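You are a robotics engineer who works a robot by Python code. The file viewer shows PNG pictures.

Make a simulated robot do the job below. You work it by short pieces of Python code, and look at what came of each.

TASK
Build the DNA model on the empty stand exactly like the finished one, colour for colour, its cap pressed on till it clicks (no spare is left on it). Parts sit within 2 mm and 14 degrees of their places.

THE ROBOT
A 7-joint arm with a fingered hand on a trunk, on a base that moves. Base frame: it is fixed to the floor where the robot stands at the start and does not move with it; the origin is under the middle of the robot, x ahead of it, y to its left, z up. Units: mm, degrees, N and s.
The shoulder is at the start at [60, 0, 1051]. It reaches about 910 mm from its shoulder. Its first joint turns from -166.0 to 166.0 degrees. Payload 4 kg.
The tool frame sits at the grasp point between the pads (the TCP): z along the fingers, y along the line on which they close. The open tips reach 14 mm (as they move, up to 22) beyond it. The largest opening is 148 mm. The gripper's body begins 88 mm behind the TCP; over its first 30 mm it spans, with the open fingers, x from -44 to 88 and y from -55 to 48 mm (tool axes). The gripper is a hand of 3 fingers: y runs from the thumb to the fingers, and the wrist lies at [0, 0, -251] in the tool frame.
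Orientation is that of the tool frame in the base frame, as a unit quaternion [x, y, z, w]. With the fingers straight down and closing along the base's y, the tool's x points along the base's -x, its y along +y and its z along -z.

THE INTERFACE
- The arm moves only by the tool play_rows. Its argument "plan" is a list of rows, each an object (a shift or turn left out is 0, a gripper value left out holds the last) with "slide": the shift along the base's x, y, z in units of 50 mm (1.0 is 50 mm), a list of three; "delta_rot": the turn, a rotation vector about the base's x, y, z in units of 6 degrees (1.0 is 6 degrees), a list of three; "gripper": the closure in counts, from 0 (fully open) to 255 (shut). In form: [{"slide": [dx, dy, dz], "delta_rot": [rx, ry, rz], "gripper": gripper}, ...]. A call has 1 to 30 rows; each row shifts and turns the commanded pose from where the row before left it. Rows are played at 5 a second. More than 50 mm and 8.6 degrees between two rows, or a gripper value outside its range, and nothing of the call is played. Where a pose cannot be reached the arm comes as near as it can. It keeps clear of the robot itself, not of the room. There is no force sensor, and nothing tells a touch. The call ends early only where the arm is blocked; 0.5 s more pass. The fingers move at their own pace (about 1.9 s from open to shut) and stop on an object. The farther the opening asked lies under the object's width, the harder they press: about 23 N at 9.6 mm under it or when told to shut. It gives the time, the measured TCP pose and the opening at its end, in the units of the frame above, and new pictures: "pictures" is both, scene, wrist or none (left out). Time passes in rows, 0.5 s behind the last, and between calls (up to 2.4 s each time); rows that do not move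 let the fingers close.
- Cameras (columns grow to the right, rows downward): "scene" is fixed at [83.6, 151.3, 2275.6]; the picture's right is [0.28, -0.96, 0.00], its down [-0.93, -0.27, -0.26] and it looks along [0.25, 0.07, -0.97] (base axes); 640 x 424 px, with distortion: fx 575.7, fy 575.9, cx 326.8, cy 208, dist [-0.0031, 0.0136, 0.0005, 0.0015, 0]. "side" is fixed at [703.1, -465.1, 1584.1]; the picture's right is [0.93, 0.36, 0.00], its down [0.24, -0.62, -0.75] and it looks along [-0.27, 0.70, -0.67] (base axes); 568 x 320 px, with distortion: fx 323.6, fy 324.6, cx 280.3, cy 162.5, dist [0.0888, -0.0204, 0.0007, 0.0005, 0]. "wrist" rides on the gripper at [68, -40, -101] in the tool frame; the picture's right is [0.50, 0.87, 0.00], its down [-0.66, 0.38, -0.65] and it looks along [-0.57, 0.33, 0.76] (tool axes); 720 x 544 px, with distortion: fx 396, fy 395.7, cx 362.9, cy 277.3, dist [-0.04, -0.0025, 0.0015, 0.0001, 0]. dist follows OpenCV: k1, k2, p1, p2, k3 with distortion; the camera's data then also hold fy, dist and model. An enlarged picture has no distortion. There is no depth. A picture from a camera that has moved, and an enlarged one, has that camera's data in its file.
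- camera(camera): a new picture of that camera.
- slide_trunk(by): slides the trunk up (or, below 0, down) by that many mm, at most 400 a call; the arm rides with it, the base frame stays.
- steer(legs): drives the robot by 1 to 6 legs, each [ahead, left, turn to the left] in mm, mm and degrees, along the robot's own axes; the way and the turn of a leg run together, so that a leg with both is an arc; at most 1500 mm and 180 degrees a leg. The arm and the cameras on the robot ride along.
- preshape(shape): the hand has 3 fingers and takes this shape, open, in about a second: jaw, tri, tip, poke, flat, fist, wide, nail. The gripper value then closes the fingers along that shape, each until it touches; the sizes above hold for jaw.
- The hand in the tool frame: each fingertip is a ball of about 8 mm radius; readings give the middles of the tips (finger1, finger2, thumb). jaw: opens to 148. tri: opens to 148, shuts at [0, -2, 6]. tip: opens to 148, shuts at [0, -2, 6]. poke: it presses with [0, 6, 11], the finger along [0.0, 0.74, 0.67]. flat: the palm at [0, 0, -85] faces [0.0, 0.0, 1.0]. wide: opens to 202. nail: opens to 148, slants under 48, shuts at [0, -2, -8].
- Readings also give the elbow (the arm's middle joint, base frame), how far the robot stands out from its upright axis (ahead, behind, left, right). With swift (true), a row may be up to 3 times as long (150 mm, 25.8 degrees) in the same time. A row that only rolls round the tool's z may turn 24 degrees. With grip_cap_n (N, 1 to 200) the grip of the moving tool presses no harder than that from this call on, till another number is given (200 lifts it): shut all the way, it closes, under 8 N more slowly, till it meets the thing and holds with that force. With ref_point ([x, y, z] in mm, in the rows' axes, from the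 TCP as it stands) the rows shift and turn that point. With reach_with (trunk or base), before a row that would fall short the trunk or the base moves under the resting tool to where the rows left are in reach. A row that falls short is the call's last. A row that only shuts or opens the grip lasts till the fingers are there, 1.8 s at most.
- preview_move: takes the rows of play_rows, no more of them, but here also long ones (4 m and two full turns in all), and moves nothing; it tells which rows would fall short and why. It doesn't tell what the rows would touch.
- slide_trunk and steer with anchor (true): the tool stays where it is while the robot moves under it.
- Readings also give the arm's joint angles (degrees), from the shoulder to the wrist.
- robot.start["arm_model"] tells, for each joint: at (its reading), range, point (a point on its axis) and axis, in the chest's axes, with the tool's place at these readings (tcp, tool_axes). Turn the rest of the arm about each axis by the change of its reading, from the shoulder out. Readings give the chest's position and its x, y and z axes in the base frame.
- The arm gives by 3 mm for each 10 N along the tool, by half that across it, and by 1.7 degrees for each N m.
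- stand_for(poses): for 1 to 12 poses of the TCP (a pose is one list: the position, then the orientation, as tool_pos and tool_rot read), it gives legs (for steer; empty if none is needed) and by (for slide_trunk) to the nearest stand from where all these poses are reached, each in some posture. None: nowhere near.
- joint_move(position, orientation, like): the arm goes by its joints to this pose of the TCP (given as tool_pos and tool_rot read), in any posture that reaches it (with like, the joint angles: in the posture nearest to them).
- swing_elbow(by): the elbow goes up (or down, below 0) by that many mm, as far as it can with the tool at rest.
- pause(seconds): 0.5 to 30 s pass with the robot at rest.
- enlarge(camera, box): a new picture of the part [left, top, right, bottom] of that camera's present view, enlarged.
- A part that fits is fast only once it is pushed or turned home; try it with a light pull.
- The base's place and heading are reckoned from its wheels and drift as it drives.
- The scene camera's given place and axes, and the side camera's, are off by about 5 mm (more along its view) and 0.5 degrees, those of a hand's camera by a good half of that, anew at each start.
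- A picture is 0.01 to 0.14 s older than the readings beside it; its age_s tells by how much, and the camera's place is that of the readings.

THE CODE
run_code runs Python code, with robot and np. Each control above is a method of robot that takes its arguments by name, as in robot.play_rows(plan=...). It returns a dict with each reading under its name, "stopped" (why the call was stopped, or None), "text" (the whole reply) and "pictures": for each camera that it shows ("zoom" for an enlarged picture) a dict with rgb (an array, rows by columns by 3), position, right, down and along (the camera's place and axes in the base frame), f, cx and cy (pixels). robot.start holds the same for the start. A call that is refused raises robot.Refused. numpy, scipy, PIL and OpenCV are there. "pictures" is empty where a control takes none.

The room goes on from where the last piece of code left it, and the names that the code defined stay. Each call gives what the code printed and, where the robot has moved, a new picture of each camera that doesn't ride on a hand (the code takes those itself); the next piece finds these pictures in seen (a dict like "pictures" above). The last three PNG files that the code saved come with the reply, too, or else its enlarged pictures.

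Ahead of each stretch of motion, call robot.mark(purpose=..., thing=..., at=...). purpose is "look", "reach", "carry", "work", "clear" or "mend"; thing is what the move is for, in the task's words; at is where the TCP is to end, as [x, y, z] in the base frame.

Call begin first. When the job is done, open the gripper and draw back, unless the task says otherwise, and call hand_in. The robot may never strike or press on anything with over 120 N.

Request:
begin()

```text
The code runs in /workdir/runs/start0.
t: 0.0
tool_pos: [330.0, -122.3, 1170.0]
tool_rot: [0.0, 1.0, 0.0, 0.0]
grip_width: 147.9
shape: jaw
fingertips: [[71.3, 40.2, 6.1], [-71.0, 41.5, 5.7], [-0.2, -81.9, 6.1]]
joint angles: [27.6, -10.8, 2.8, 101.7, 0.5, 89.1, -114.9]
elbow: [39.1, 16.3, 1388.6]
trunk travel left (down, up): [-486.0, 104.0]
robot x, y, heading: [-2.2, -2.3, 0.1]
stands out: [413.0, 285.0, 337.0, 261.0]
chest position: [-0.3, 0.0, 1050.4]
chest axes: [[1.0, 0.0, 0.0], [0.0, 1.0, -0.0001], [0.0, 0.0001, 1.0]]
at 0 s; pictures: scene, side
```

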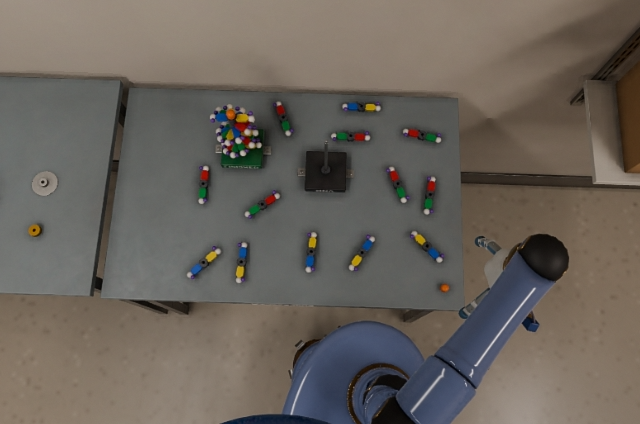

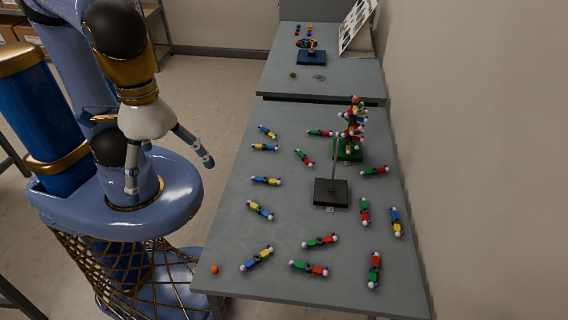

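```python
from PIL import Image
import json
print(robot.start.keys())
print(robot.start['arm_model'])
def save(p,name,scale=1):
    im=Image.fromarray(p['rgb'])
    if scale!=1: im=im.resize((int(im.width*scale),int(im.height*scale)),Image.LANCZOS)
    im.save(name)
def info(p): return {k:v for k,v in p.items() if k!='rgb'}, p['rgb'].shape
for k,p in robot.start['pictures'].items(): print(k,info(p))
z1=robot.enlarge(camera='scene',box=[185,90,295,185])['pictures']['zoom']; print(info(z1)); save(z1,'z1.png')
z2=robot.enlarge(camera='side',box=[305,88,395,178])['pictures']['zoom']; print(info(z2)); save(z2,'z2.png')
z3=robot.enlarge(camera='side',box=[290,130,380,220])['pictures']['zoom']; print(info(z3)); save(z3,'z3.png')
```

```text
dict_keys(['stopped', 'text', 't', 'tool_pos', 'tool_rot', 'grip_width', 'shape', 'fingertips', 'joint angles', 'elbow', 'trunk travel left (down, up)', 'robot x, y, heading', 'stands out', 'chest position', 'chest axes', 'pictures', 'arm_model'])
{'at': [27.63, -10.78, 2.78, 101.65, 0.52, 89.12, -114.9], 'range': [[-164.0, 164.0], [-84.0, 118.0], [-147.0, 147.0], [2.0, 147.0], [-164.0, 164.0], [-115.0, 115.0], [-172.0, 172.0]], 'point': [[60.0, 0.0, -161.7], [60.0, -0.1, 0.2], [43.3, 8.7, 99.4], [36.8, 14.1, 337.7], [131.3, -29.4, 372.6], [330.7, -122.0, 369.2], [330.7, -122.0, 299.2]], 'axis': [[0.0, 0.0001, -1.0], [0.4638, 0.886, 0.0], [-0.1657, 0.0867, 0.9824], [0.421, 0.907, -0.009], [0.9069, -0.4211, -0.0154], [0.4211, 0.907, 0.0001], [0.0, 0.0001, -1.0]], 'slides': [False, False, False, False, False, False, False], 'tcp': [330.7, -122.0, 118.5], 'tool_axes': [[-1.0, 0.0001, 0.0], [0.0001, 1.0, 0.0001], [0.0, 0.0001, -1.0]]}
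scene ({'position': array([  83.6,  151.3, 2275.6]), 'right': array([ 0.2774, -0.9607,  0.    ]), 'down': array([-0.9276, -0.2679, -0.2603]), 'along': array([ 0.2501,  0.0722, -0.9655]), 'f': 575.7, 'cx': 326.8, 'cy': 208.0, 'fy': 575.9, 'dist': array([-0.0031,  0.0136,  0.0005,  0.0015,  0.    ]), 'model': 'radial', 'age_s': 0.076}, (424, 640, 3))
wrist ({'position': array([ 261.2, -163.1, 1270.7]), 'right': array([-4.994e-01,  8.664e-01, -6.000e-04]), 'down': array([0.6558, 0.3785, 0.6531]), 'along': array([ 0.5661,  0.3258, -0.7573]), 'f': 396.0, 'cx': 362.9, 'cy': 277.3, 'fy': 395.7, 'dist': array([-0.04  , -0.0025,  0.0015,  0.0001,  0.    ]), 'model': 'radial', 'age_s': 0.016}, (544, 720, 3))
side ({'position': array([ 703.1, -465.1, 1584.1]), 'right': array([0.9315, 0.3637, 0.    ]), 'down': array([ 0.2421, -0.6202, -0.7461]), 'along': array([-0.2713,  0.6951, -0.6658]), 'f': 323.6, 'cx': 280.3, 'cy': 162.5, 'fy': 324.6, 'dist': array([ 0.0888, -0.0204,  0.0007,  0.0005,  0.    ]), 'model': 'radial', 'age_s': 0.11}, (320, 568, 3))
({'position': array([  83.6,  151.3, 2275.6]), 'right': array([ 0.2774, -0.9607,  0.    ]), 'down': array([-0.9276, -0.2679, -0.2603]), 'along': array([ 0.2501,  0.0722, -0.9655]), 'f': 2557.3, 'cx': 706.0, 'cy': 524.6, 'age_s': 0.076}, (422, 640, 3))
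({'position': array([ 703.1, -465.1, 1584.1]), 'right': array([0.9315, 0.3637, 0.    ]), 'down': array([ 0.2421, -0.6202, -0.7461]), 'along': array([-0.2713,  0.6951, -0.6658]), 'f': 1156.1, 'cx': 37.5, 'cy': 263.9, 'age_s': 0.11}, (319, 568, 3))
({'position': array([ 703.1, -465.1, 1584.1]), 'right': array([0.9315, 0.3637, 0.    ]), 'down': array([ 0.2421, -0.6202, -0.7461]), 'along': array([-0.2713,  0.6951, -0.6658]), 'f': 1154.0, 'cx': 90.4, 'cy': 115.3, 'age_s': 0.11}, (319, 568, 3))
at 0 s; pictures: z1.png, z2.png, z3.png
```

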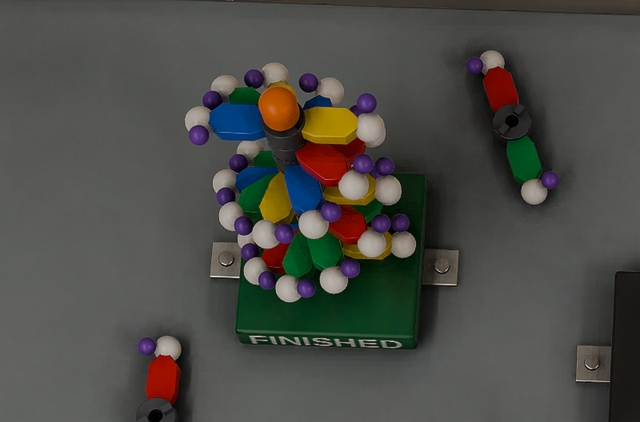

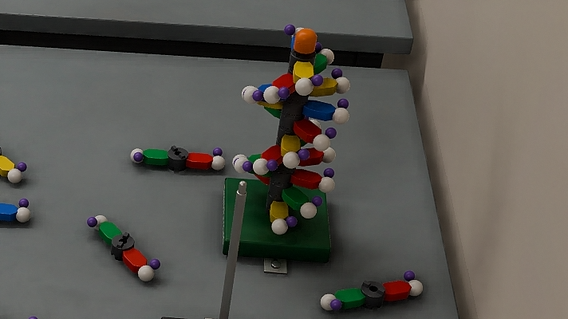

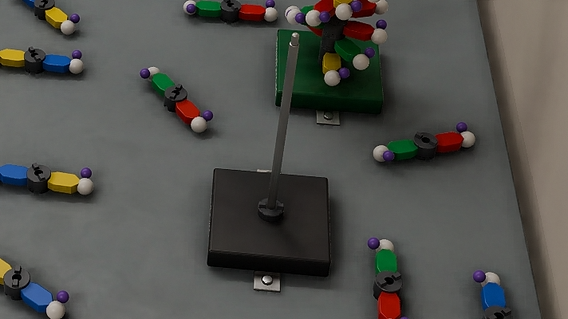

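```python
def zoom(cam,box,name=None,scale=1):
    p=robot.enlarge(camera=cam,box=box)['pictures']['zoom']
    if name: save(p,name,scale)
    return p
za=zoom('scene',[200,98,280,172],'z1.png',2)
zb=zoom('side',[325,90,385,165],'z2.png',3)
zc=zoom('scene',[290,135,360,200],'z3.png',2)
print(info(za),info(zb),info(zc))
```

```text
({'position': array([  83.6,  151.3, 2275.6]), 'right': array([ 0.2774, -0.9607,  0.    ]), 'down': array([-0.9276, -0.2679, -0.2603]), 'along': array([ 0.2501,  0.0722, -0.9655]), 'f': 3280.6, 'cx': 815.2, 'cy': 627.4, 'age_s': 0.076}, (422, 640, 3)) ({'position': array([ 703.1, -465.1, 1584.1]), 'right': array([0.9315, 0.3637, 0.    ]), 'down': array([ 0.2421, -0.6202, -0.7461]), 'along': array([-0.2713,  0.6951, -0.6658]), 'f': 1388.3, 'cx': -33.8, 'cy': 308.4, 'age_s': 0.11}, (319, 568, 3)) ({'position': array([  83.6,  151.3, 2275.6]), 'right': array([ 0.2774, -0.9607,  0.    ]), 'down': array([-0.9276, -0.2679, -0.2603]), 'along': array([ 0.2501,  0.0722, -0.9655]), 'f': 3743.3, 'cx': 331.7, 'cy': 474.4, 'age_s': 0.076}, (422, 640, 3))
at 0 s; pictures: z1.png, z2.png, z3.png
```

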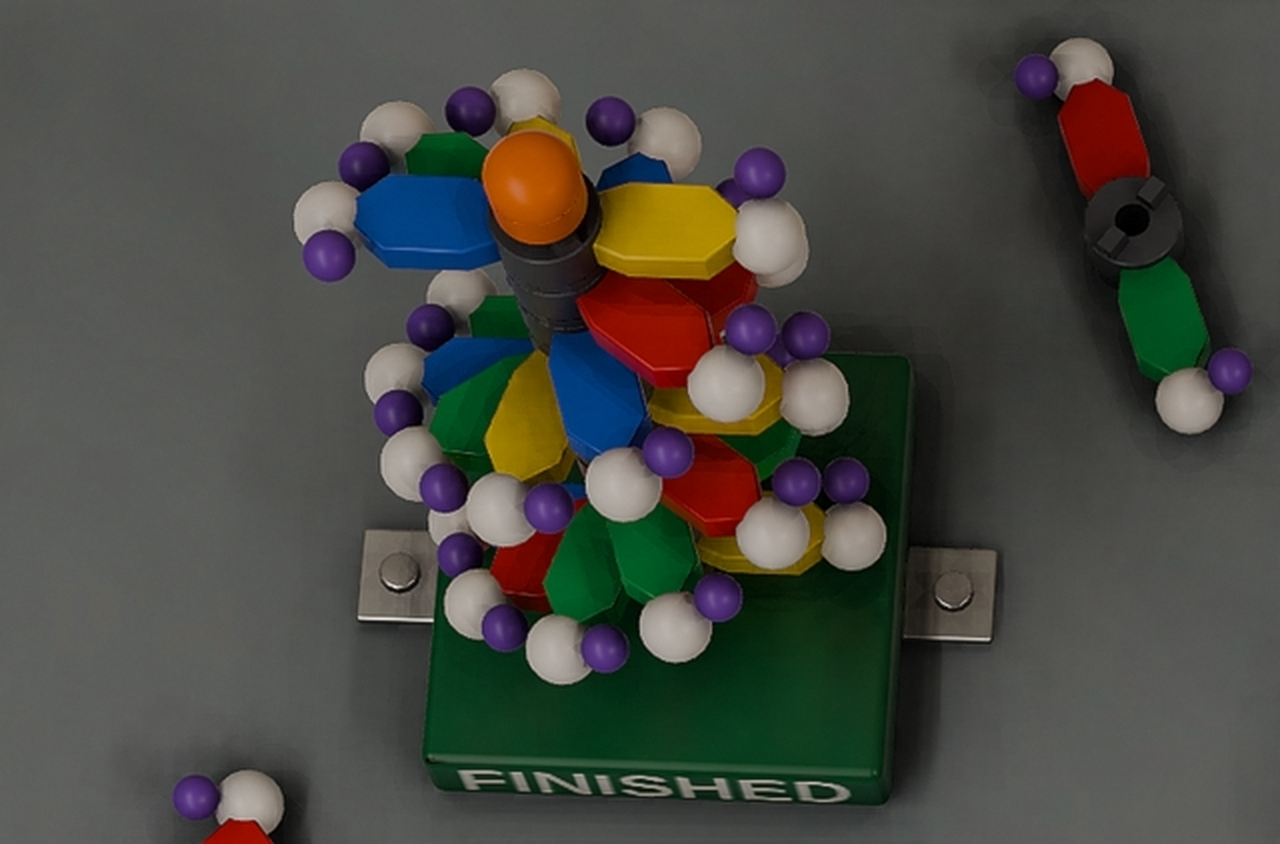

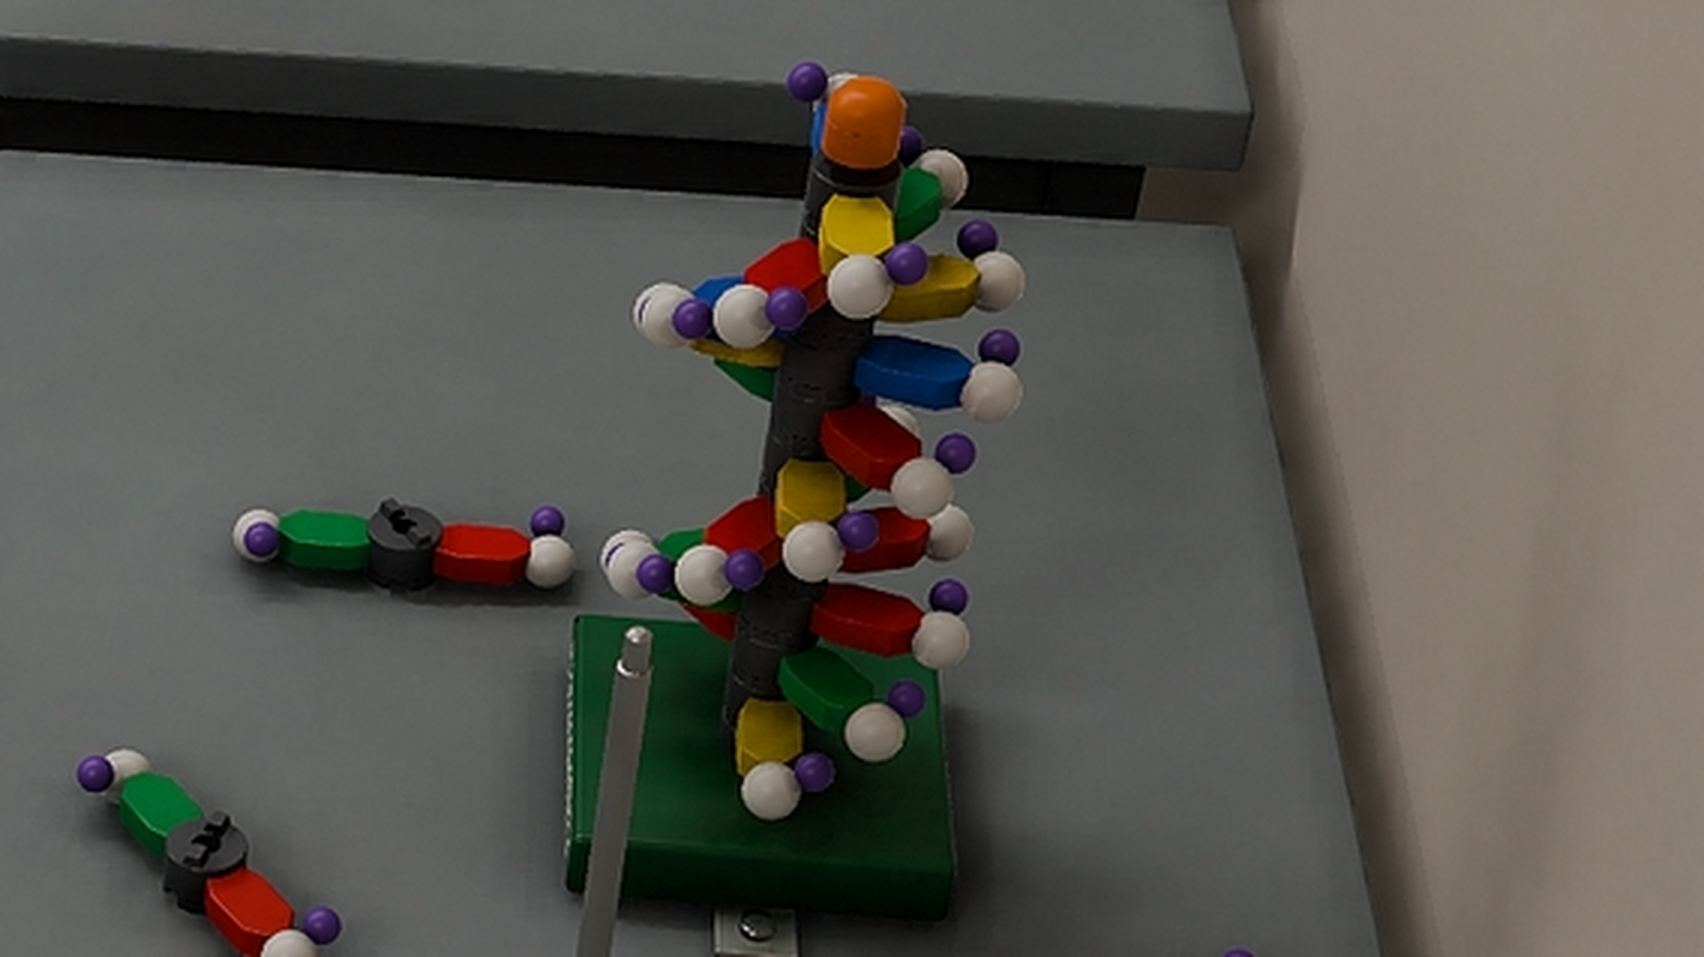

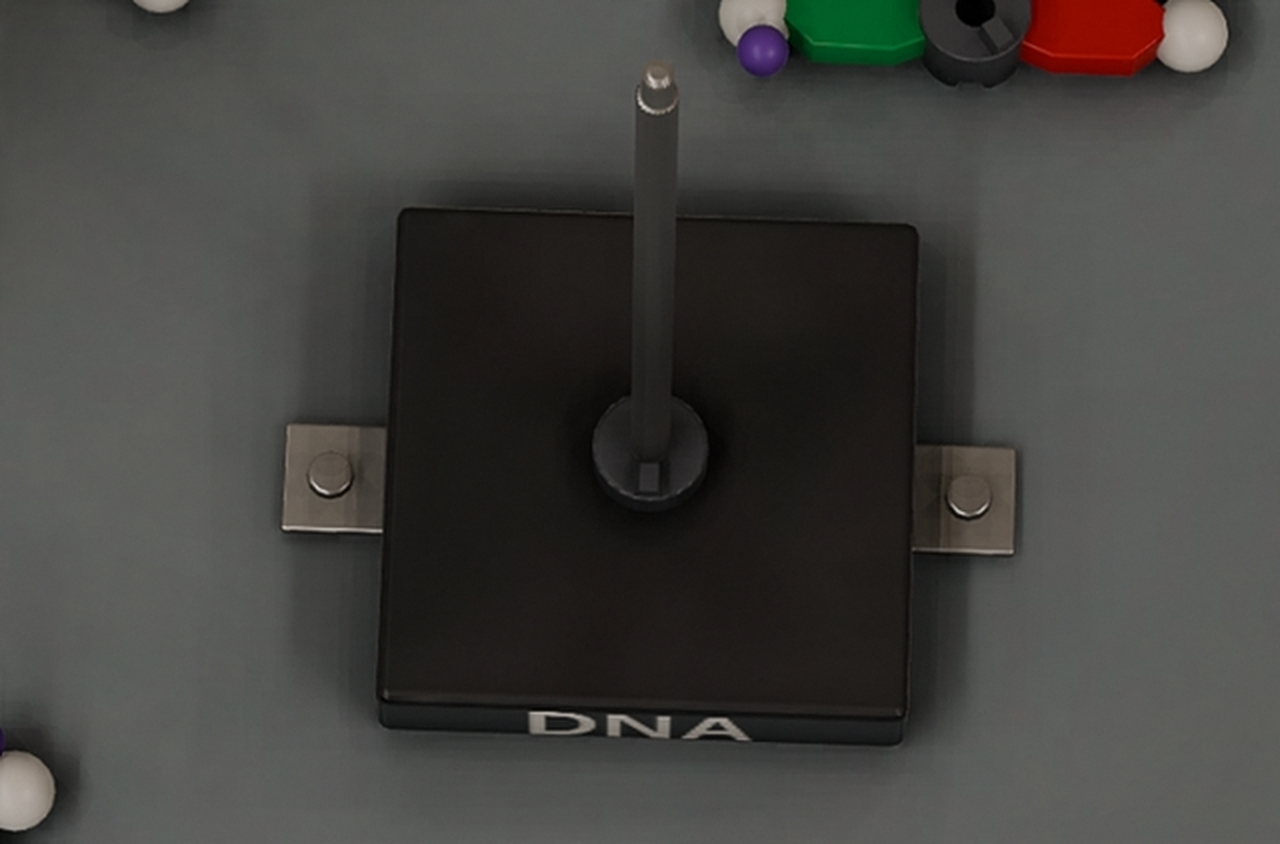

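```python
import cv2
from scipy.spatial.transform import Rotation as Rot
def Kmat(p): return np.array([[p['f'],0,p['cx']],[0,p.get('fy',p['f']),p['cy']],[0,0,1.]])
def Rmat(p):
    M=np.array([p['right'],p['down'],p['along']],float)
    U,S,Vt=np.linalg.svd(M); return U@Vt
def ray(p,u,v):
    d=np.array(p.get('dist',np.zeros(5)),float)
    x=cv2.undistortPoints(np.array([[[u,v]]],float),Kmat(p),d)[0,0]
    r=Rmat(p).T@np.array([x[0],x[1],1.]); return np.array(p['position'],float), r/np.linalg.norm(r)
def proj(p,X):
    X=np.atleast_2d(np.array(X,float)); c=(X-p['position'])@Rmat(p).T
    d=np.array(p.get('dist',np.zeros(5)),float)
    return cv2.projectPoints(c,np.zeros(3),np.zeros(3),Kmat(p),d)[0][:,0]
def tri(*rays):
    A=np.zeros((3,3));b=np.zeros(3)
    for o,r in rays:
        M=np.eye(3)-np.outer(r,r);A+=M;b+=M@o
    X=np.linalg.solve(A,b)
    return X,[np.linalg.norm((np.eye(3)-np.outer(r,r))@(X-o)) for o,r in rays]
def onz(p,u,v,z):
    o,r=ray(p,u,v); return o+r*(z-o[2])/r[2]
np.set_printoptions(precision=2,suppress=True,linewidth=160)
print('rod tip',tri(ray(zc,658/2,72/2),ray(zb,638/3,634/3)))
print('cap top',tri(ray(za,533/2,170/2),ray(zb,868/3,95/3)))
print('top y ball',tri(ray(za,770/2,234/2),ray(zb,860/3,286/3)))
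print('bot y ball',tri(ray(za,854/2,536/2),ray(zb,771/3,791/3)))
print('bolt',tri(ray(za,953/2,590/2),ray(zb,758/3,925/3)))
s1=zoom('side',[235,240,285,275],'z1.png',2)
s2=zoom('side',[285,228,345,282],'z2.png',2)
s3=zoom('side',[305,172,355,214],'z3.png',2)
```

```text
rod tip (array([580.4 , 296.9 , 997.21]), [np.float64(6.76753264861466), np.float64(6.76753264861454)])
cap top (array([ 582.53,  536.26, 1006.22]), [np.float64(7.572280811128191), np.float64(7.572280811128149)])
top y ball (array([594.2 , 491.8 , 975.86]), [np.float64(7.529697056771987), np.float64(7.529697056772161)])
bot y ball (array([593.85, 494.26, 800.14]), [np.float64(8.38793196536466), np.float64(8.387931965364698)])
bolt (array([599.01, 474.64, 765.59]), [np.float64(8.561282290582566), np.float64(8.561282290582348)])
at 0 s; pictures: z1.png, z2.png, z3.png
```

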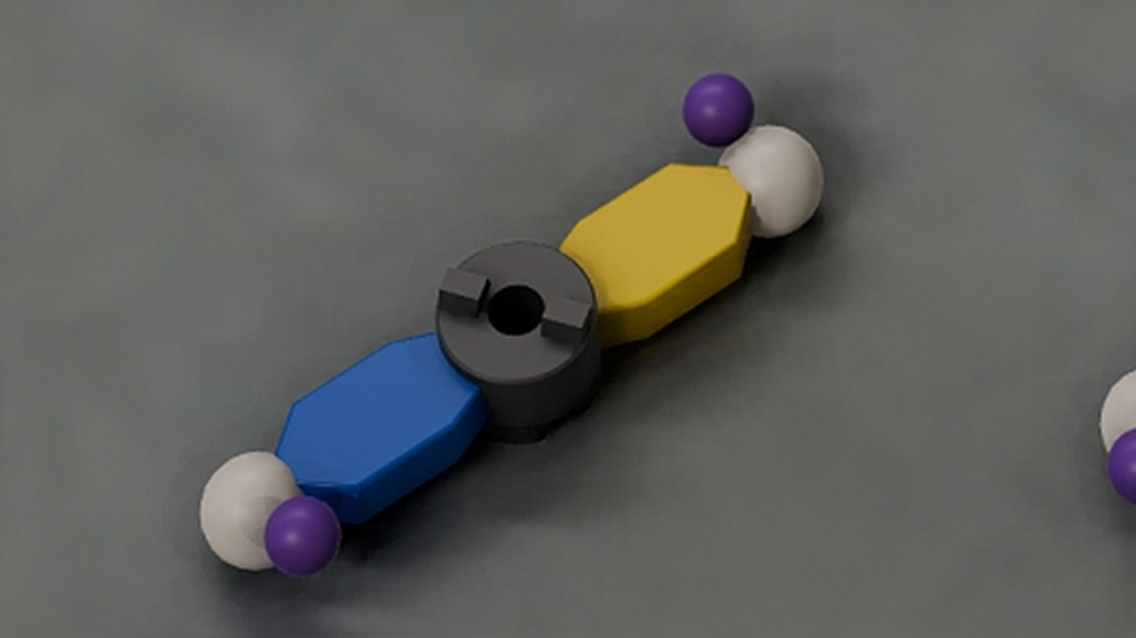

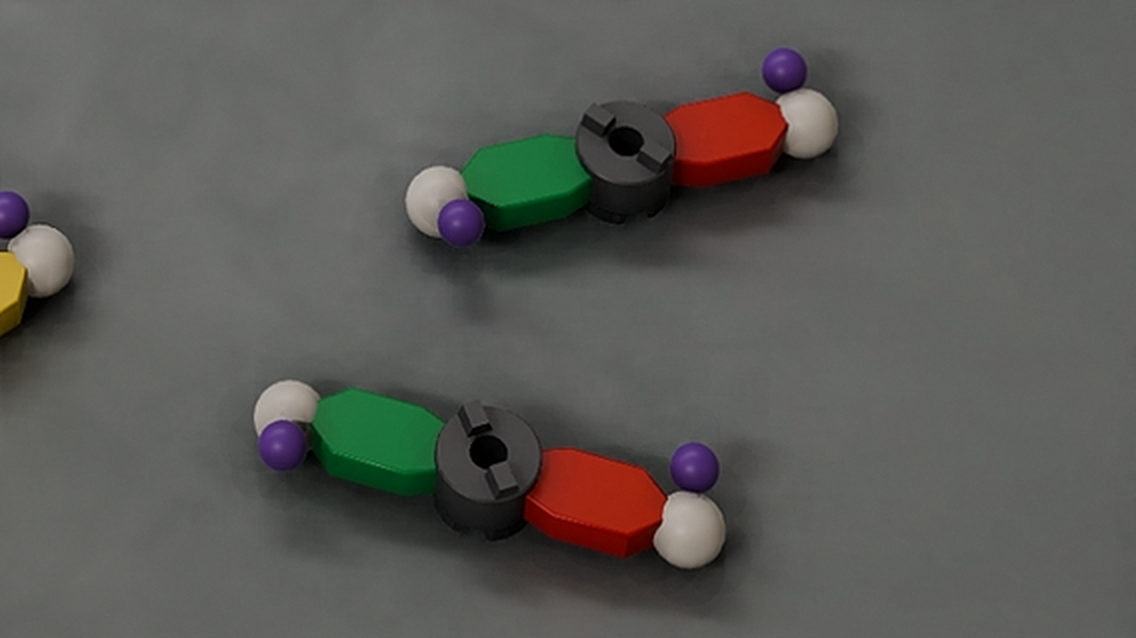

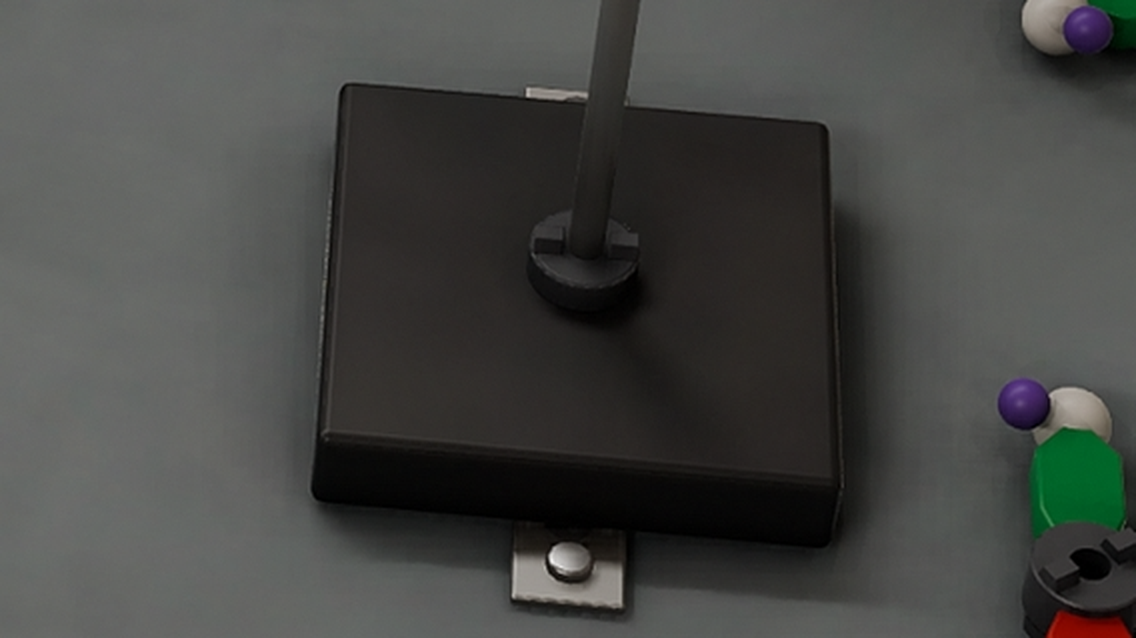

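```python
w0=robot.camera(camera='wrist')['pictures']['wrist']; save(w0,'z1.png',1.5)
h1=zoom('side',[100,90,230,215],'z2.png',2)
g1=zoom('scene',[335,120,365,150],'z3.png',2)
print(info(g1))
```

```text
({'position': array([  83.6,  151.3, 2275.6]), 'right': array([ 0.28, -0.96,  0.  ]), 'down': array([-0.93, -0.27, -0.26]), 'along': array([ 0.25,  0.07, -0.97]), 'f': 8093.4, 'cx': -6.2, 'cy': 1236.9, 'age_s': 0.076}, (422, 640, 3))
at 0 s; pictures: z1.png, z2.png, z3.png
```

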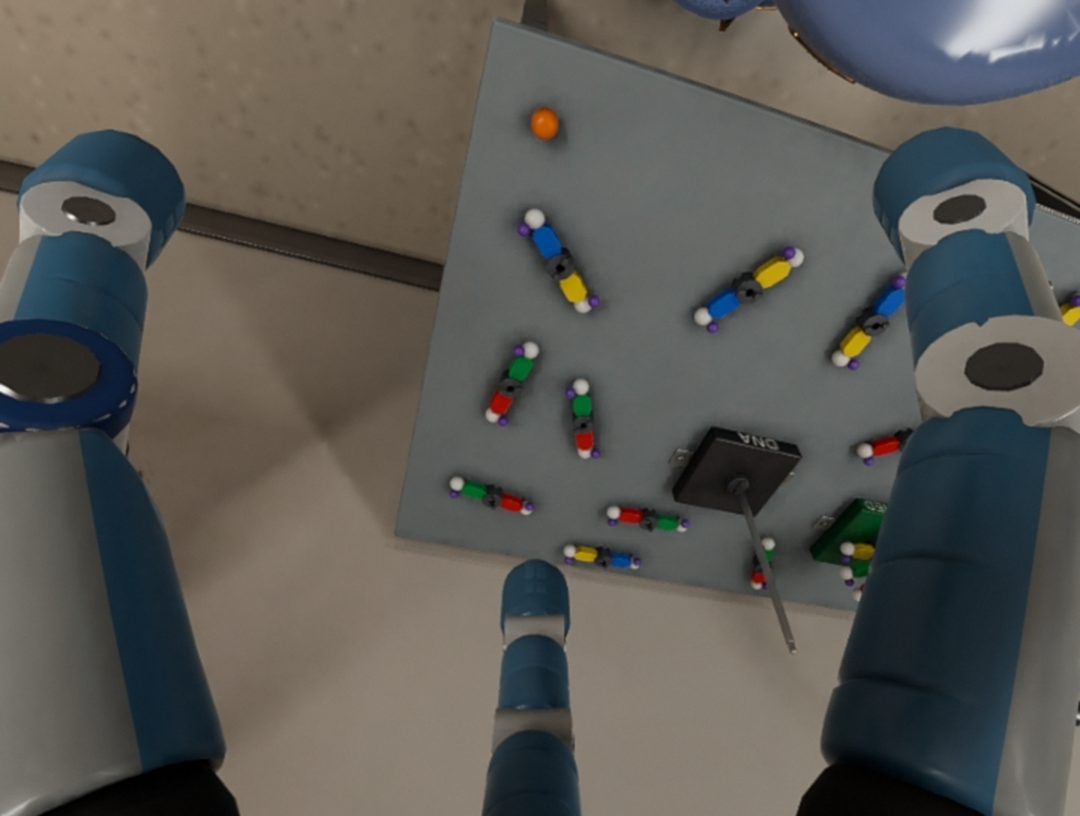

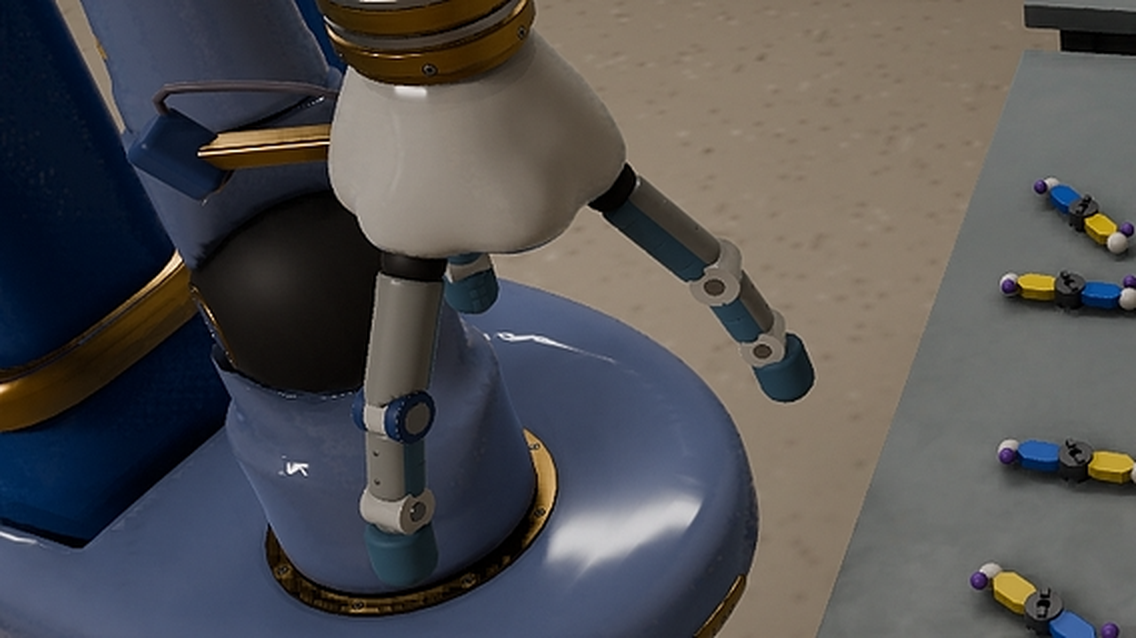

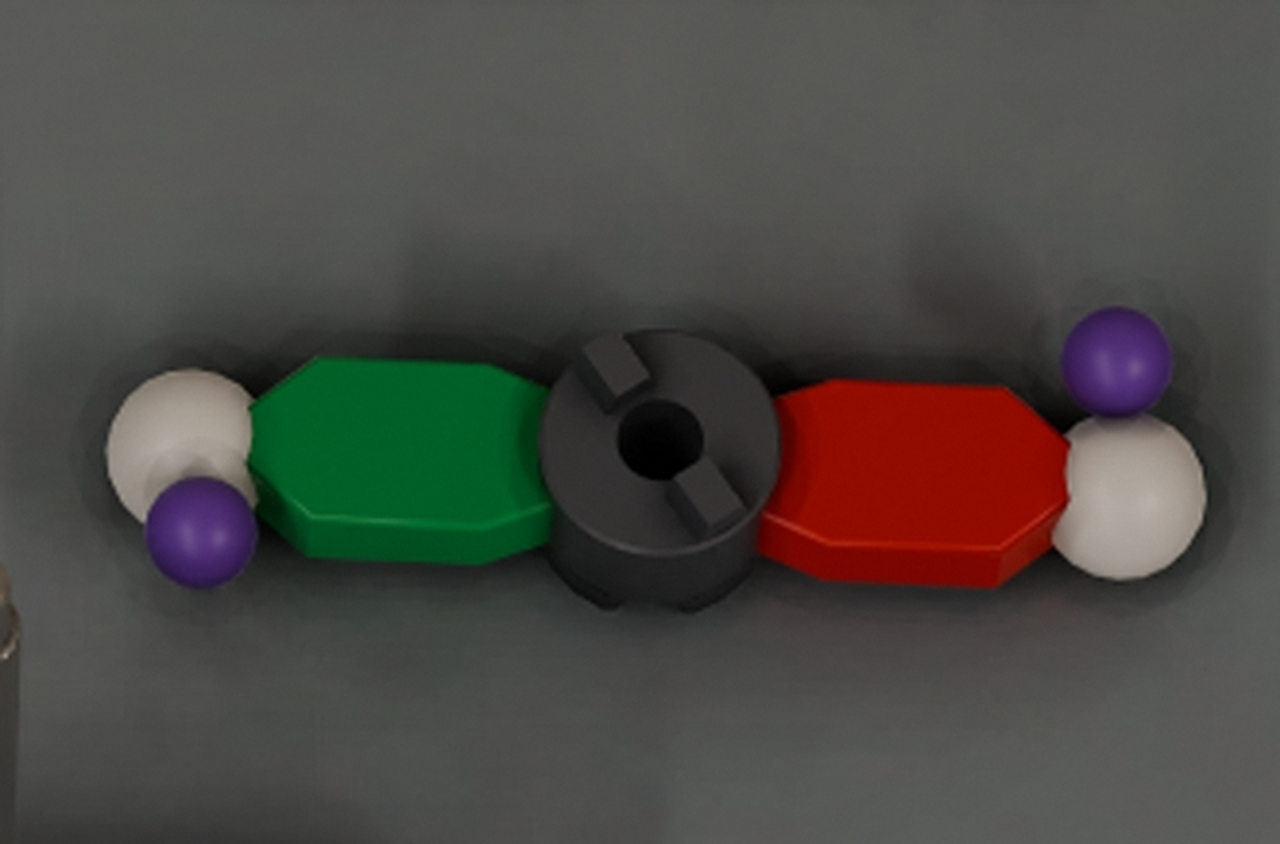

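```python
from scipy import ndimage as ndi
from scipy.optimize import least_squares
def purple(rgb):
    a=rgb.astype(float); return (np.minimum(a[...,0]*1.25,a[...,2])-a[...,1]*1.12)/(a.sum(-1)/3+25)
def rays_px(p,uv):
    d=np.array(p.get('dist',np.zeros(5)),float)
    x=cv2.undistortPoints(np.array(uv,float).reshape(-1,1,2),Kmat(p),d)[:,0]
    r=np.c_[x,np.ones(len(x))]; return r/np.linalg.norm(r,axis=1)[:,None]
def cone_fit(r,tol):
    # robust cone fit to unit rays (camera axes); returns centre ray, half angle, inlier share
    best=None; rng=np.random.default_rng(0)
    for it in range(150):
        i=rng.choice(len(r),3,replace=False)
        try: n=np.linalg.solve(r[i],np.ones(3))
        except: continue
        c=n/np.linalg.norm(n); a=np.arccos(np.clip(1/np.linalg.norm(n),-1,1))
        e=np.abs(np.arccos(np.clip(r@c,-1,1))-a); s=np.sum(np.maximum(0,1-(e/tol)**2))
        if best is None or s>best[0]: best=(s,c,a,e<tol)
    s,c,a,m=best
    for it in range(3):
        n=np.linalg.lstsq(r[m],np.ones(m.sum()),rcond=None)[0]
        c=n/np.linalg.norm(n); a=np.arccos(np.clip(1/np.linalg.norm(n),-1,1))
        e=np.abs(np.arccos(np.clip(r@c,-1,1))-a); m=e<tol
    return c,a,m.mean()
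def find_purple(p,minarea=40,thr=0.2):
    P=ndi.gaussian_filter(purple(p['rgb']),0.8)
    m=ndi.binary_fill_holes(ndi.binary_closing(P>thr,iterations=1)); lab,n=ndi.label(m); out=[]
    H,W=m.shape
    for i,sl in enumerate(ndi.find_objects(lab)):
        mm=lab==i+1; A=mm.sum()
        if A<minarea: continue
        if sl[0].start<3 or sl[1].start<3 or sl[0].stop>H-3 or sl[1].stop>W-3: continue
        cy,cx=ndi.center_of_mass(mm); R=np.sqrt(A/np.pi)
        ang=np.linspace(0,2*np.pi,72,endpoint=False); t=np.arange(0.55*R,1.5*R+1,0.25); pts=[]
        im=ndi.gaussian_filter(p['rgb'].astype(float),(0.7,0.7,0))
        for a in ang:
            xs=cx+t*np.cos(a); ys=cy+t*np.sin(a)
            col=np.stack([ndi.map_coordinates(im[...,k],[ys,xs],order=1,mode='nearest') for k in range(3)],1)
            g=np.linalg.norm(np.gradient(col,axis=0),axis=1)
            pv=ndi.map_coordinates(P,[ys,xs],order=1,mode='nearest')
            j0=np.argmax(pv<thr) if (pv<thr).any() else len(t)-1
            w=np.exp(-0.5*((t-t[j0])/2.5)**2); j=np.argmax(g*w)
            lo,hi=max(0,j-4),min(len(t),j+5); tt=(t[lo:hi]*g[lo:hi]**3).sum()/((g[lo:hi]**3).sum()+1e-9)
            pts.append([cx+tt*np.cos(a),cy+tt*np.sin(a)])
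        c,al,q=cone_fit(rays_px(p,pts),max(0.7,R*0.03)/p['f'])
        out.append(dict(c=c,al=al,q=q,px=(cx,cy),R=R))
    return out
base_p={k:robot.camera(camera=k)['pictures'][k] for k in ['scene','side','wrist']}
def sweep(cam,x0,y0,x1,y1):
    H,W=base_p[cam]['rgb'].shape[:2]; w,h=W/6,H/6; res=[]
    for x in np.arange(x0,x1,w*0.8):
        for y in np.arange(y0,y1,h*0.8):
            xx=min(x,W-w); yy=min(y,H-h)
            p=zoom(cam,[int(xx),int(yy),int(xx+w),int(yy+h)])
            for d in find_purple(p):
                if all(np.linalg.norm(d['c']-e['c'])>0.002 for e in res): res.append(d)
    return res
import time; t0=time.time()
det={'scene':sweep('scene',170,90,450,290),'side':sweep('side',235,90,410,295),'wrist':sweep('wrist',290,130,620,400)}
print(time.time()-t0,{k:len(v) for k,v in det.items()})
for k in det:
    p=base_p[k]
    for d in det[k]:
        r=Rmat(p).T@d['c']; X=p['position']+r*(780-p['position'][2])/r[2]
        print(k,X,round(d['q'],2),round(np.sin(d['al'])*np.linalg.norm(X-p['position']),2))
```

```text
63.85681653022766 {'scene': 43, 'side': 40, 'wrist': 21}
scene [673.26 620.77 780.  ] 0.88 6.13
scene [680.41 586.62 780.  ] 1.0 6.07
scene [652.04 641.33 780.  ] 0.81 6.09
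scene [677.32 546.76 780.  ] 0.79 6.32
scene [627.1  641.86 780.  ] 1.0 6.37
scene [616.   611.69 780.  ] 0.86 5.76
scene [637.3  536.05 780.  ] 0.35 6.38
scene [621.36 563.46 780.  ] 0.6 2.02
scene [592.28 611.94 780.  ] 0.81 5.91
scene [601.02 545.31 780.  ] 0.94 6.35
scene [602.33 512.77 780.  ] 0.42 5.99
scene [577.05 594.9  780.  ] 0.94 6.0
scene [579.11 568.76 780.  ] 0.99 6.16
scene [561.39 585.46 780.  ] 0.68 5.57
scene [568.61 521.9  780.  ] 0.86 5.96
scene [546.74 569.07 780.  ] 0.83 5.71
scene [548.54 544.06 780.  ] 0.88 5.86
scene [484.8  626.58 780.  ] 0.85 5.49
scene [474.58 413.12 780.  ] 0.9 5.53
scene [401.8 585.5 780. ] 1.0 5.52
scene [391.19 454.43 780.  ] 0.96 5.54
scene [310.37 457.66 780.  ] 0.89 5.49
scene [283.41 518.94 780.  ] 0.88 5.52
scene [194.91 547.8  780.  ] 0.96 5.56
scene [225.44 419.86 780.  ] 1.0 5.5
scene [721.3  489.05 780.  ] 1.0 5.57
scene [763.48 292.91 780.  ] 0.96 5.51
scene [659.53 419.93 780.  ] 0.99 5.52
scene [668.38 298.33 780.  ] 0.97 5.5
scene [388.23 288.18 780.  ] 0.86 5.48
scene [302.54 252.32 780.  ] 0.9 5.45
scene [333.68 144.7  780.  ] 0.97 5.49
scene [805.22 210.51 780.  ] 0.94 5.52
scene [710.49 216.01 780.  ] 0.96 5.54
scene [736.29 111.42 780.  ] 0.96 5.5
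scene [759.8   22.02 780.  ] 0.9 5.49
scene [620.5  131.93 780.  ] 1.0 5.5
scene [628.76  19.54 780.  ] 0.92 5.51
scene [560.12  61.69 780.  ] 0.82 5.47
scene [540.73  -9.29 780.  ] 0.76 5.15
scene [426.17 136.36 780.  ] 0.85 5.48
scene [458.95  24.27 780.  ] 0.99 5.53
scene [430.82 -64.18 780.  ] 0.96 5.53
side [208.12 553.23 780.  ] 0.96 5.58
side [416.03 592.35 780.  ] 0.85 5.49
side [297.19 524.96 780.  ] 0.78 5.45
side [324.12 463.12 780.  ] 0.76 5.53
side [238.76 424.63 780.  ] 0.78 5.49
side [405.53 460.16 780.  ] 0.99 5.57
side [489.47 418.99 780.  ] 0.88 5.52
side [402.35 292.69 780.  ] 0.89 5.56
side [316.04 256.3  780.  ] 0.71 5.56
side [347.09 147.76 780.  ] 0.96 5.55
side [440.33 139.6  780.  ] 0.97 5.55
side [473.3   26.35 780.  ] 1.0 5.53
side [575.83  64.01 780.  ] 0.94 5.64
side [556.19  -7.29 780.  ] 0.82 5.59
side [645.4   21.36 780.  ] 0.96 5.54
side [444.9  -63.07 780.  ] 0.97 5.62
side [519.71 941.23 780.  ] 0.99 7.35
side [564.04 915.53 780.  ] 0.58 3.73
side [599.11 855.04 780.  ] 0.72 6.95
side [578.87 830.31 780.  ] 0.92 7.48
side [545.42 786.76 780.  ] 0.97 7.49
side [516.71 768.52 780.  ] 0.85 7.04
side [618.83 788.45 780.  ] 0.82 6.79
side [616.37 721.34 780.  ] 0.89 6.63
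side [500.1 634.1 780. ] 0.82 5.51
side [595.21 666.67 780.  ] 0.86 6.74
side [565.3  632.62 780.  ] 0.97 6.54
side [539.71 620.24 780.  ] 0.83 6.27
side [629.21 641.21 780.  ] 0.85 5.99
side [626.71 585.62 780.  ] 0.9 5.78
side [607.74 540.   780.  ] 0.93 5.93
side [739.51 496.88 780.  ] 0.96 5.45
side [676.9  426.61 780.  ] 0.92 5.65
side [685.71 303.46 780.  ] 1.0 5.58
side [782.52 298.24 780.  ] 1.0 5.59
side [728.75 220.15 780.  ] 0.94 5.58
side [825.21 214.92 780.  ] 0.94 5.57
side [637.15 135.14 780.  ] 0.99 5.54
side [754.84 114.24 780.  ] 1.0 5.55
side [778.99  23.57 780.  ] 0.97 5.65
wrist [453.   -73.42 780.  ] 0.94 5.7
wrist [481.85  17.24 780.  ] 0.99 5.68
wrist [566.45 -17.01 780.  ] 0.89 5.71
wrist [586.22  55.45 780.  ] 0.89 5.69
wrist [657.15  12.02 780.  ] 0.94 5.6
wrist [648.29 127.44 780.  ] 1.0 5.61
wrist [793.11  14.34 780.  ] 0.86 5.6
wrist [768.14 106.34 780.  ] 0.92 5.64
wrist [839.25 208.13 780.  ] 0.83 5.59
wrist [447.97 132.01 780.  ] 0.9 5.64
wrist [741.06 213.64 780.  ] 0.85 5.64
wrist [696.86 297.87 780.  ] 1.0 5.62
wrist [795.36 292.59 780.  ] 0.99 5.63
wrist [353.05 140.46 780.  ] 0.86 5.58
wrist [408.98 286.97 780.  ] 0.92 5.6
wrist [497.18 414.27 780.  ] 0.83 5.59
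wrist [683.78 424.84 780.  ] 0.6 1.12
wrist [644.94 542.38 780.  ] 0.81 6.1
wrist [682.44 593.65 780.  ] 0.79 6.19
wrist [750.55 492.36 780.  ] 0.67 5.51
wrist [321.26 250.1  780.  ] 0.83 5.71
at 0 s; pictures: 061_zoom.png, 062_zoom.png, 063_zoom.png
```

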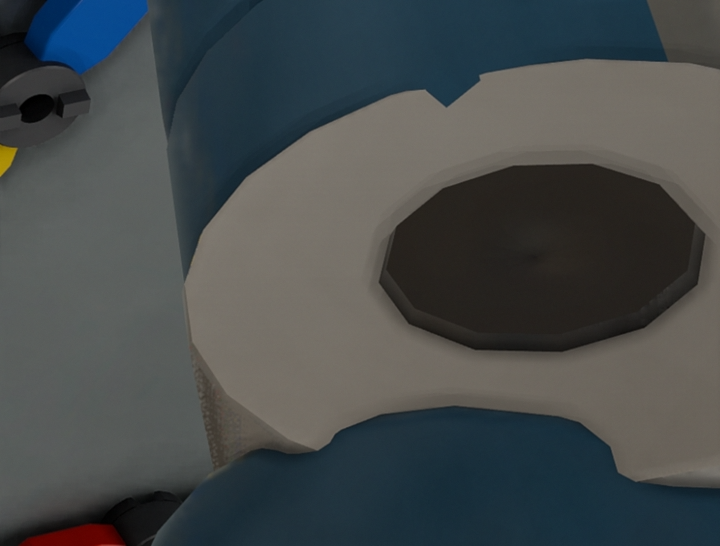

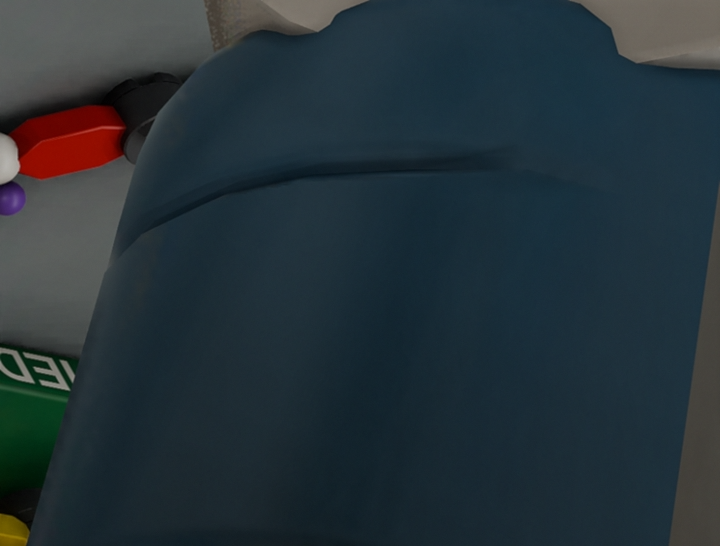

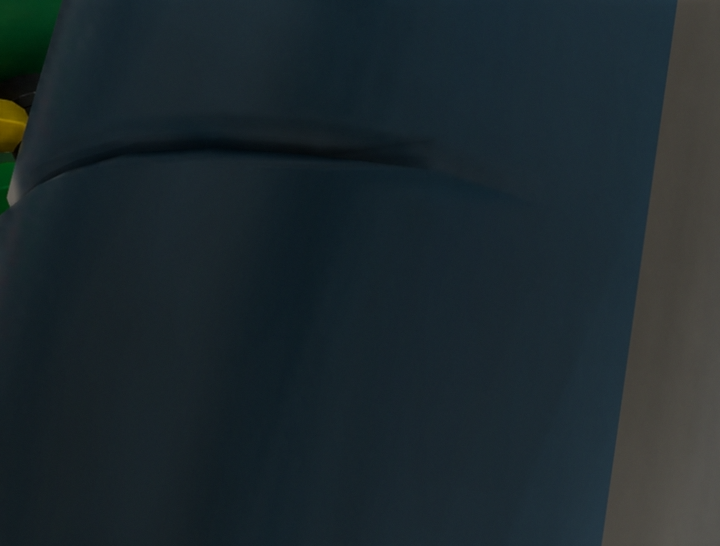

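```python
def planept(k,d,z=780):
    p=base_p[k]; r=Rmat(p).T@d['c']; return p['position']+r*(z-p['position'][2])/r[2]
sc=[d for d in det['scene'] if abs(np.sin(d['al'])*np.linalg.norm(planept('scene',d)-base_p['scene']['position'])-5.5)<0.4]
sc=[d for d in sc if not (520<planept('scene',d)[0]<700 and planept('scene',d)[1]>500)]
P0=np.array([planept('scene',d) for d in sc]); print(len(sc))
obs=[('scene',i,d) for i,d in enumerate(sc)]
for k,off in [('side',[15,3,0]),('wrist',[25,-5,0])]:
    for d in det[k]:
        X=planept(k,d)-off; j=np.argmin(np.linalg.norm(P0-X,axis=1))
        if np.linalg.norm(P0[j]-X)<14 and d['q']>0.66: obs.append((k,j,d))
print(len(obs))
cams=['scene','side','wrist']; sig={'scene':(5,0.5),'side':(5,0.5),'wrist':(3,0.35)}
def campose(k,x):
    p=base_p[k]; return p['position']+x[:3], Rmat(p)@Rot.from_rotvec(np.radians(x[3:6])).as_matrix().T
def res(x,verbose=False):
    C={k:x[6*i:6*i+6] for i,k in enumerate(cams)}; z0=x[18]; P=np.c_[x[19:].reshape(-1,2),np.full(len(P0),z0)]
    r=[]
    for k,j,d in obs:
        o,R=campose(k,C[k]); v=R@(P[j]-o); D=np.linalg.norm(v); e=(v/D-d['c'])*D
        r+=list(e/0.15)
        if verbose: print(k,j,e,round(D*np.sin(d['al']),2))
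    for k in cams: r+=list(C[k][:3]/sig[k][0])+list(C[k][3:]/sig[k][1])
    return np.array(r)
x0=np.r_[np.zeros(18),780,P0[:,:2].ravel()]
s=least_squares(res,x0,loss='soft_l1'); res(s.x,True)
print(s.x[:18].reshape(3,6),s.x[18])
PB=np.c_[s.x[19:].reshape(-1,2),np.full(len(P0),s.x[18])]; print(PB)
cov=np.linalg.inv(s.jac.T@s.jac); print(np.sqrt(np.diag(cov))[:23])
ba0=s.x.copy()
```

```text
26
70
scene 0 [ 0.03 -0.02  0.  ] 5.43
scene 1 [-0.03  0.03 -0.  ] 5.48
scene 2 [-0.03  0.1  -0.01] 5.46
scene 3 [ 0.03 -0.04  0.  ] 5.48
scene 4 [ 0.01 -0.03  0.  ] 5.42
scene 5 [-0.07 -0.13 -0.  ] 5.45
scene 6 [-0.02  0.04 -0.01] 5.49
scene 7 [ 0.04 -0.02  0.01] 5.43
scene 8 [-0.04  0.07  0.01] 5.53
scene 9 [-0.03  0.02  0.  ] 5.47
scene 10 [-0.01 -0.02 -0.  ] 5.47
scene 11 [-0.03  0.1   0.01] 5.46
scene 12 [-0.   -0.05  0.  ] 5.43
scene 13 [ 0.08 -0.06  0.01] 5.39
scene 14 [ 0.07  0.04 -0.01] 5.43
scene 15 [ 0.01 -0.07 -0.01] 5.48
scene 16 [ 0.06 -0.06 -0.01] 5.5
scene 17 [ 0.03  0.03 -0.  ] 5.46
scene 18 [ 0.08 -0.06 -0.02] 5.45
scene 19 [ 0. -0. -0.] 5.46
scene 20 [-0.    0.06  0.  ] 5.48
scene 21 [ 0.02  0.01 -0.  ] 5.43
scene 22 [-0.25 -0.09  0.05] 5.12
scene 23 [-0.01  0.03 -0.  ] 5.43
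scene 24 [-0.02  0.06  0.  ] 5.48
scene 25 [-0.02  0.04  0.  ] 5.48
side 6 [0.04 0.05 0.01] 5.49
side 2 [ 0.09  0.06 -0.  ] 5.39
side 5 [-0.13  0.1   0.01] 5.36
side 4 [-0.03 -0.02 -0.  ] 5.43
side 7 [-0.01 -0.07 -0.  ] 5.4
side 3 [-0.03 -0.05 -0.  ] 5.47
side 1 [ 0.03  0.02 -0.  ] 5.42
side 12 [-0.01 -0.03  0.  ] 5.46
side 13 [-0.02 -0.03  0.  ] 5.47
side 14 [ 0.06 -0.07  0.02] 5.45
side 23 [ 0.02  0.03 -0.  ] 5.45
side 24 [ 0.04  0.04 -0.01] 5.44
side 21 [ 0.04  0.   -0.  ] 5.53
side 22 [-0.05  0.15 -0.05] 5.49
side 20 [ 0.01  0.08 -0.03] 5.44
side 25 [-0.01 -0.04  0.01] 5.53
side 0 [-0.02 -0.05 -0.  ] 5.41
side 8 [ 0.02  0.09 -0.01] 5.34
side 10 [-0.02  0.02  0.  ] 5.54
side 11 [ 0.04 -0.08  0.  ] 5.47
side 9 [ 0.02 -0.07  0.  ] 5.48
side 16 [-0.03 -0.1   0.03] 5.47
side 15 [-0.03  0.03  0.  ] 5.46
side 19 [ 0.    0.03 -0.01] 5.43
side 17 [ 0.02 -0.03  0.  ] 5.44
side 18 [-0.07 -0.01  0.02] 5.54
wrist 25 [-0.06  0.04  0.01] 5.51
wrist 24 [0.   0.02 0.  ] 5.49
wrist 22 [-0.02 -0.06 -0.01] 5.52
wrist 21 [ 0.03 -0.03 -0.  ] 5.5
wrist 20 [0.06 0.06 0.  ] 5.41
wrist 19 [ 0.03  0.01 -0.  ] 5.42
wrist 18 [0.05 0.04 0.  ] 5.41
wrist 17 [ 0.    0.02 -0.  ] 5.45
wrist 15 [ 0.04 -0.04  0.01] 5.4
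wrist 23 [ 0.    0.01 -0.  ] 5.46
wrist 16 [-0.01 -0.03  0.01] 5.45
wrist 11 [-0.1   0.02  0.02] 5.43
wrist 9 [-0.08 -0.04  0.02] 5.45
wrist 14 [ 0.01 -0.01 -0.01] 5.4
wrist 12 [-0.01 -0.06 -0.  ] 5.42
wrist 1 [-0.01 -0.01  0.01] 5.42
wrist 8 [ 0.    0.08 -0.02] 5.34
wrist 13 [ 0.06  0.   -0.04] 5.54
[[ 0.29 -0.83 -1.39 -0.39 -0.66 -0.05]
 [ 0.26 -2.23  1.85 -0.08  0.25  0.12]
 [-0.2   1.09 -0.14  0.19  0.14  0.03]] 796.2397634050446
[[498.26 610.08 796.24]
 [488.27 399.2  796.24]
 [415.84 569.34 796.24]
 [405.56 439.89 796.24]
 [325.44 442.98 796.24]
 [298.81 503.52 796.24]
 [211.13 531.69 796.24]
 [241.38 405.51 796.24]
 [733.56 474.69 796.24]
 [776.13 280.33 796.24]
 [672.27 406.16 796.24]
 [681.19 285.66 796.24]
 [402.74 275.56 796.24]
 [317.79 240.01 796.24]
 [348.61 133.46 796.24]
 [818.12 198.51 796.24]
 [723.53 203.95 796.24]
 [749.41 100.06 796.24]
 [773.21  11.13 796.24]
 [633.88 120.6  796.24]
 [642.24   8.95 796.24]
 [573.82  50.93 796.24]
 [554.62 -19.23 796.24]
 [440.43 125.19 796.24]
 [473.09  13.99 796.24]
 [445.21 -73.75 796.24]]
[3.27 3.32 4.45 0.08 0.1  0.22 3.26 3.36 2.53 0.04 0.03 0.23 2.34 2.56 2.69 0.04 0.04 0.23 4.3  4.04 4.65 3.42 3.83]
at 0 s; pictures: none, as the robot has not moved
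```

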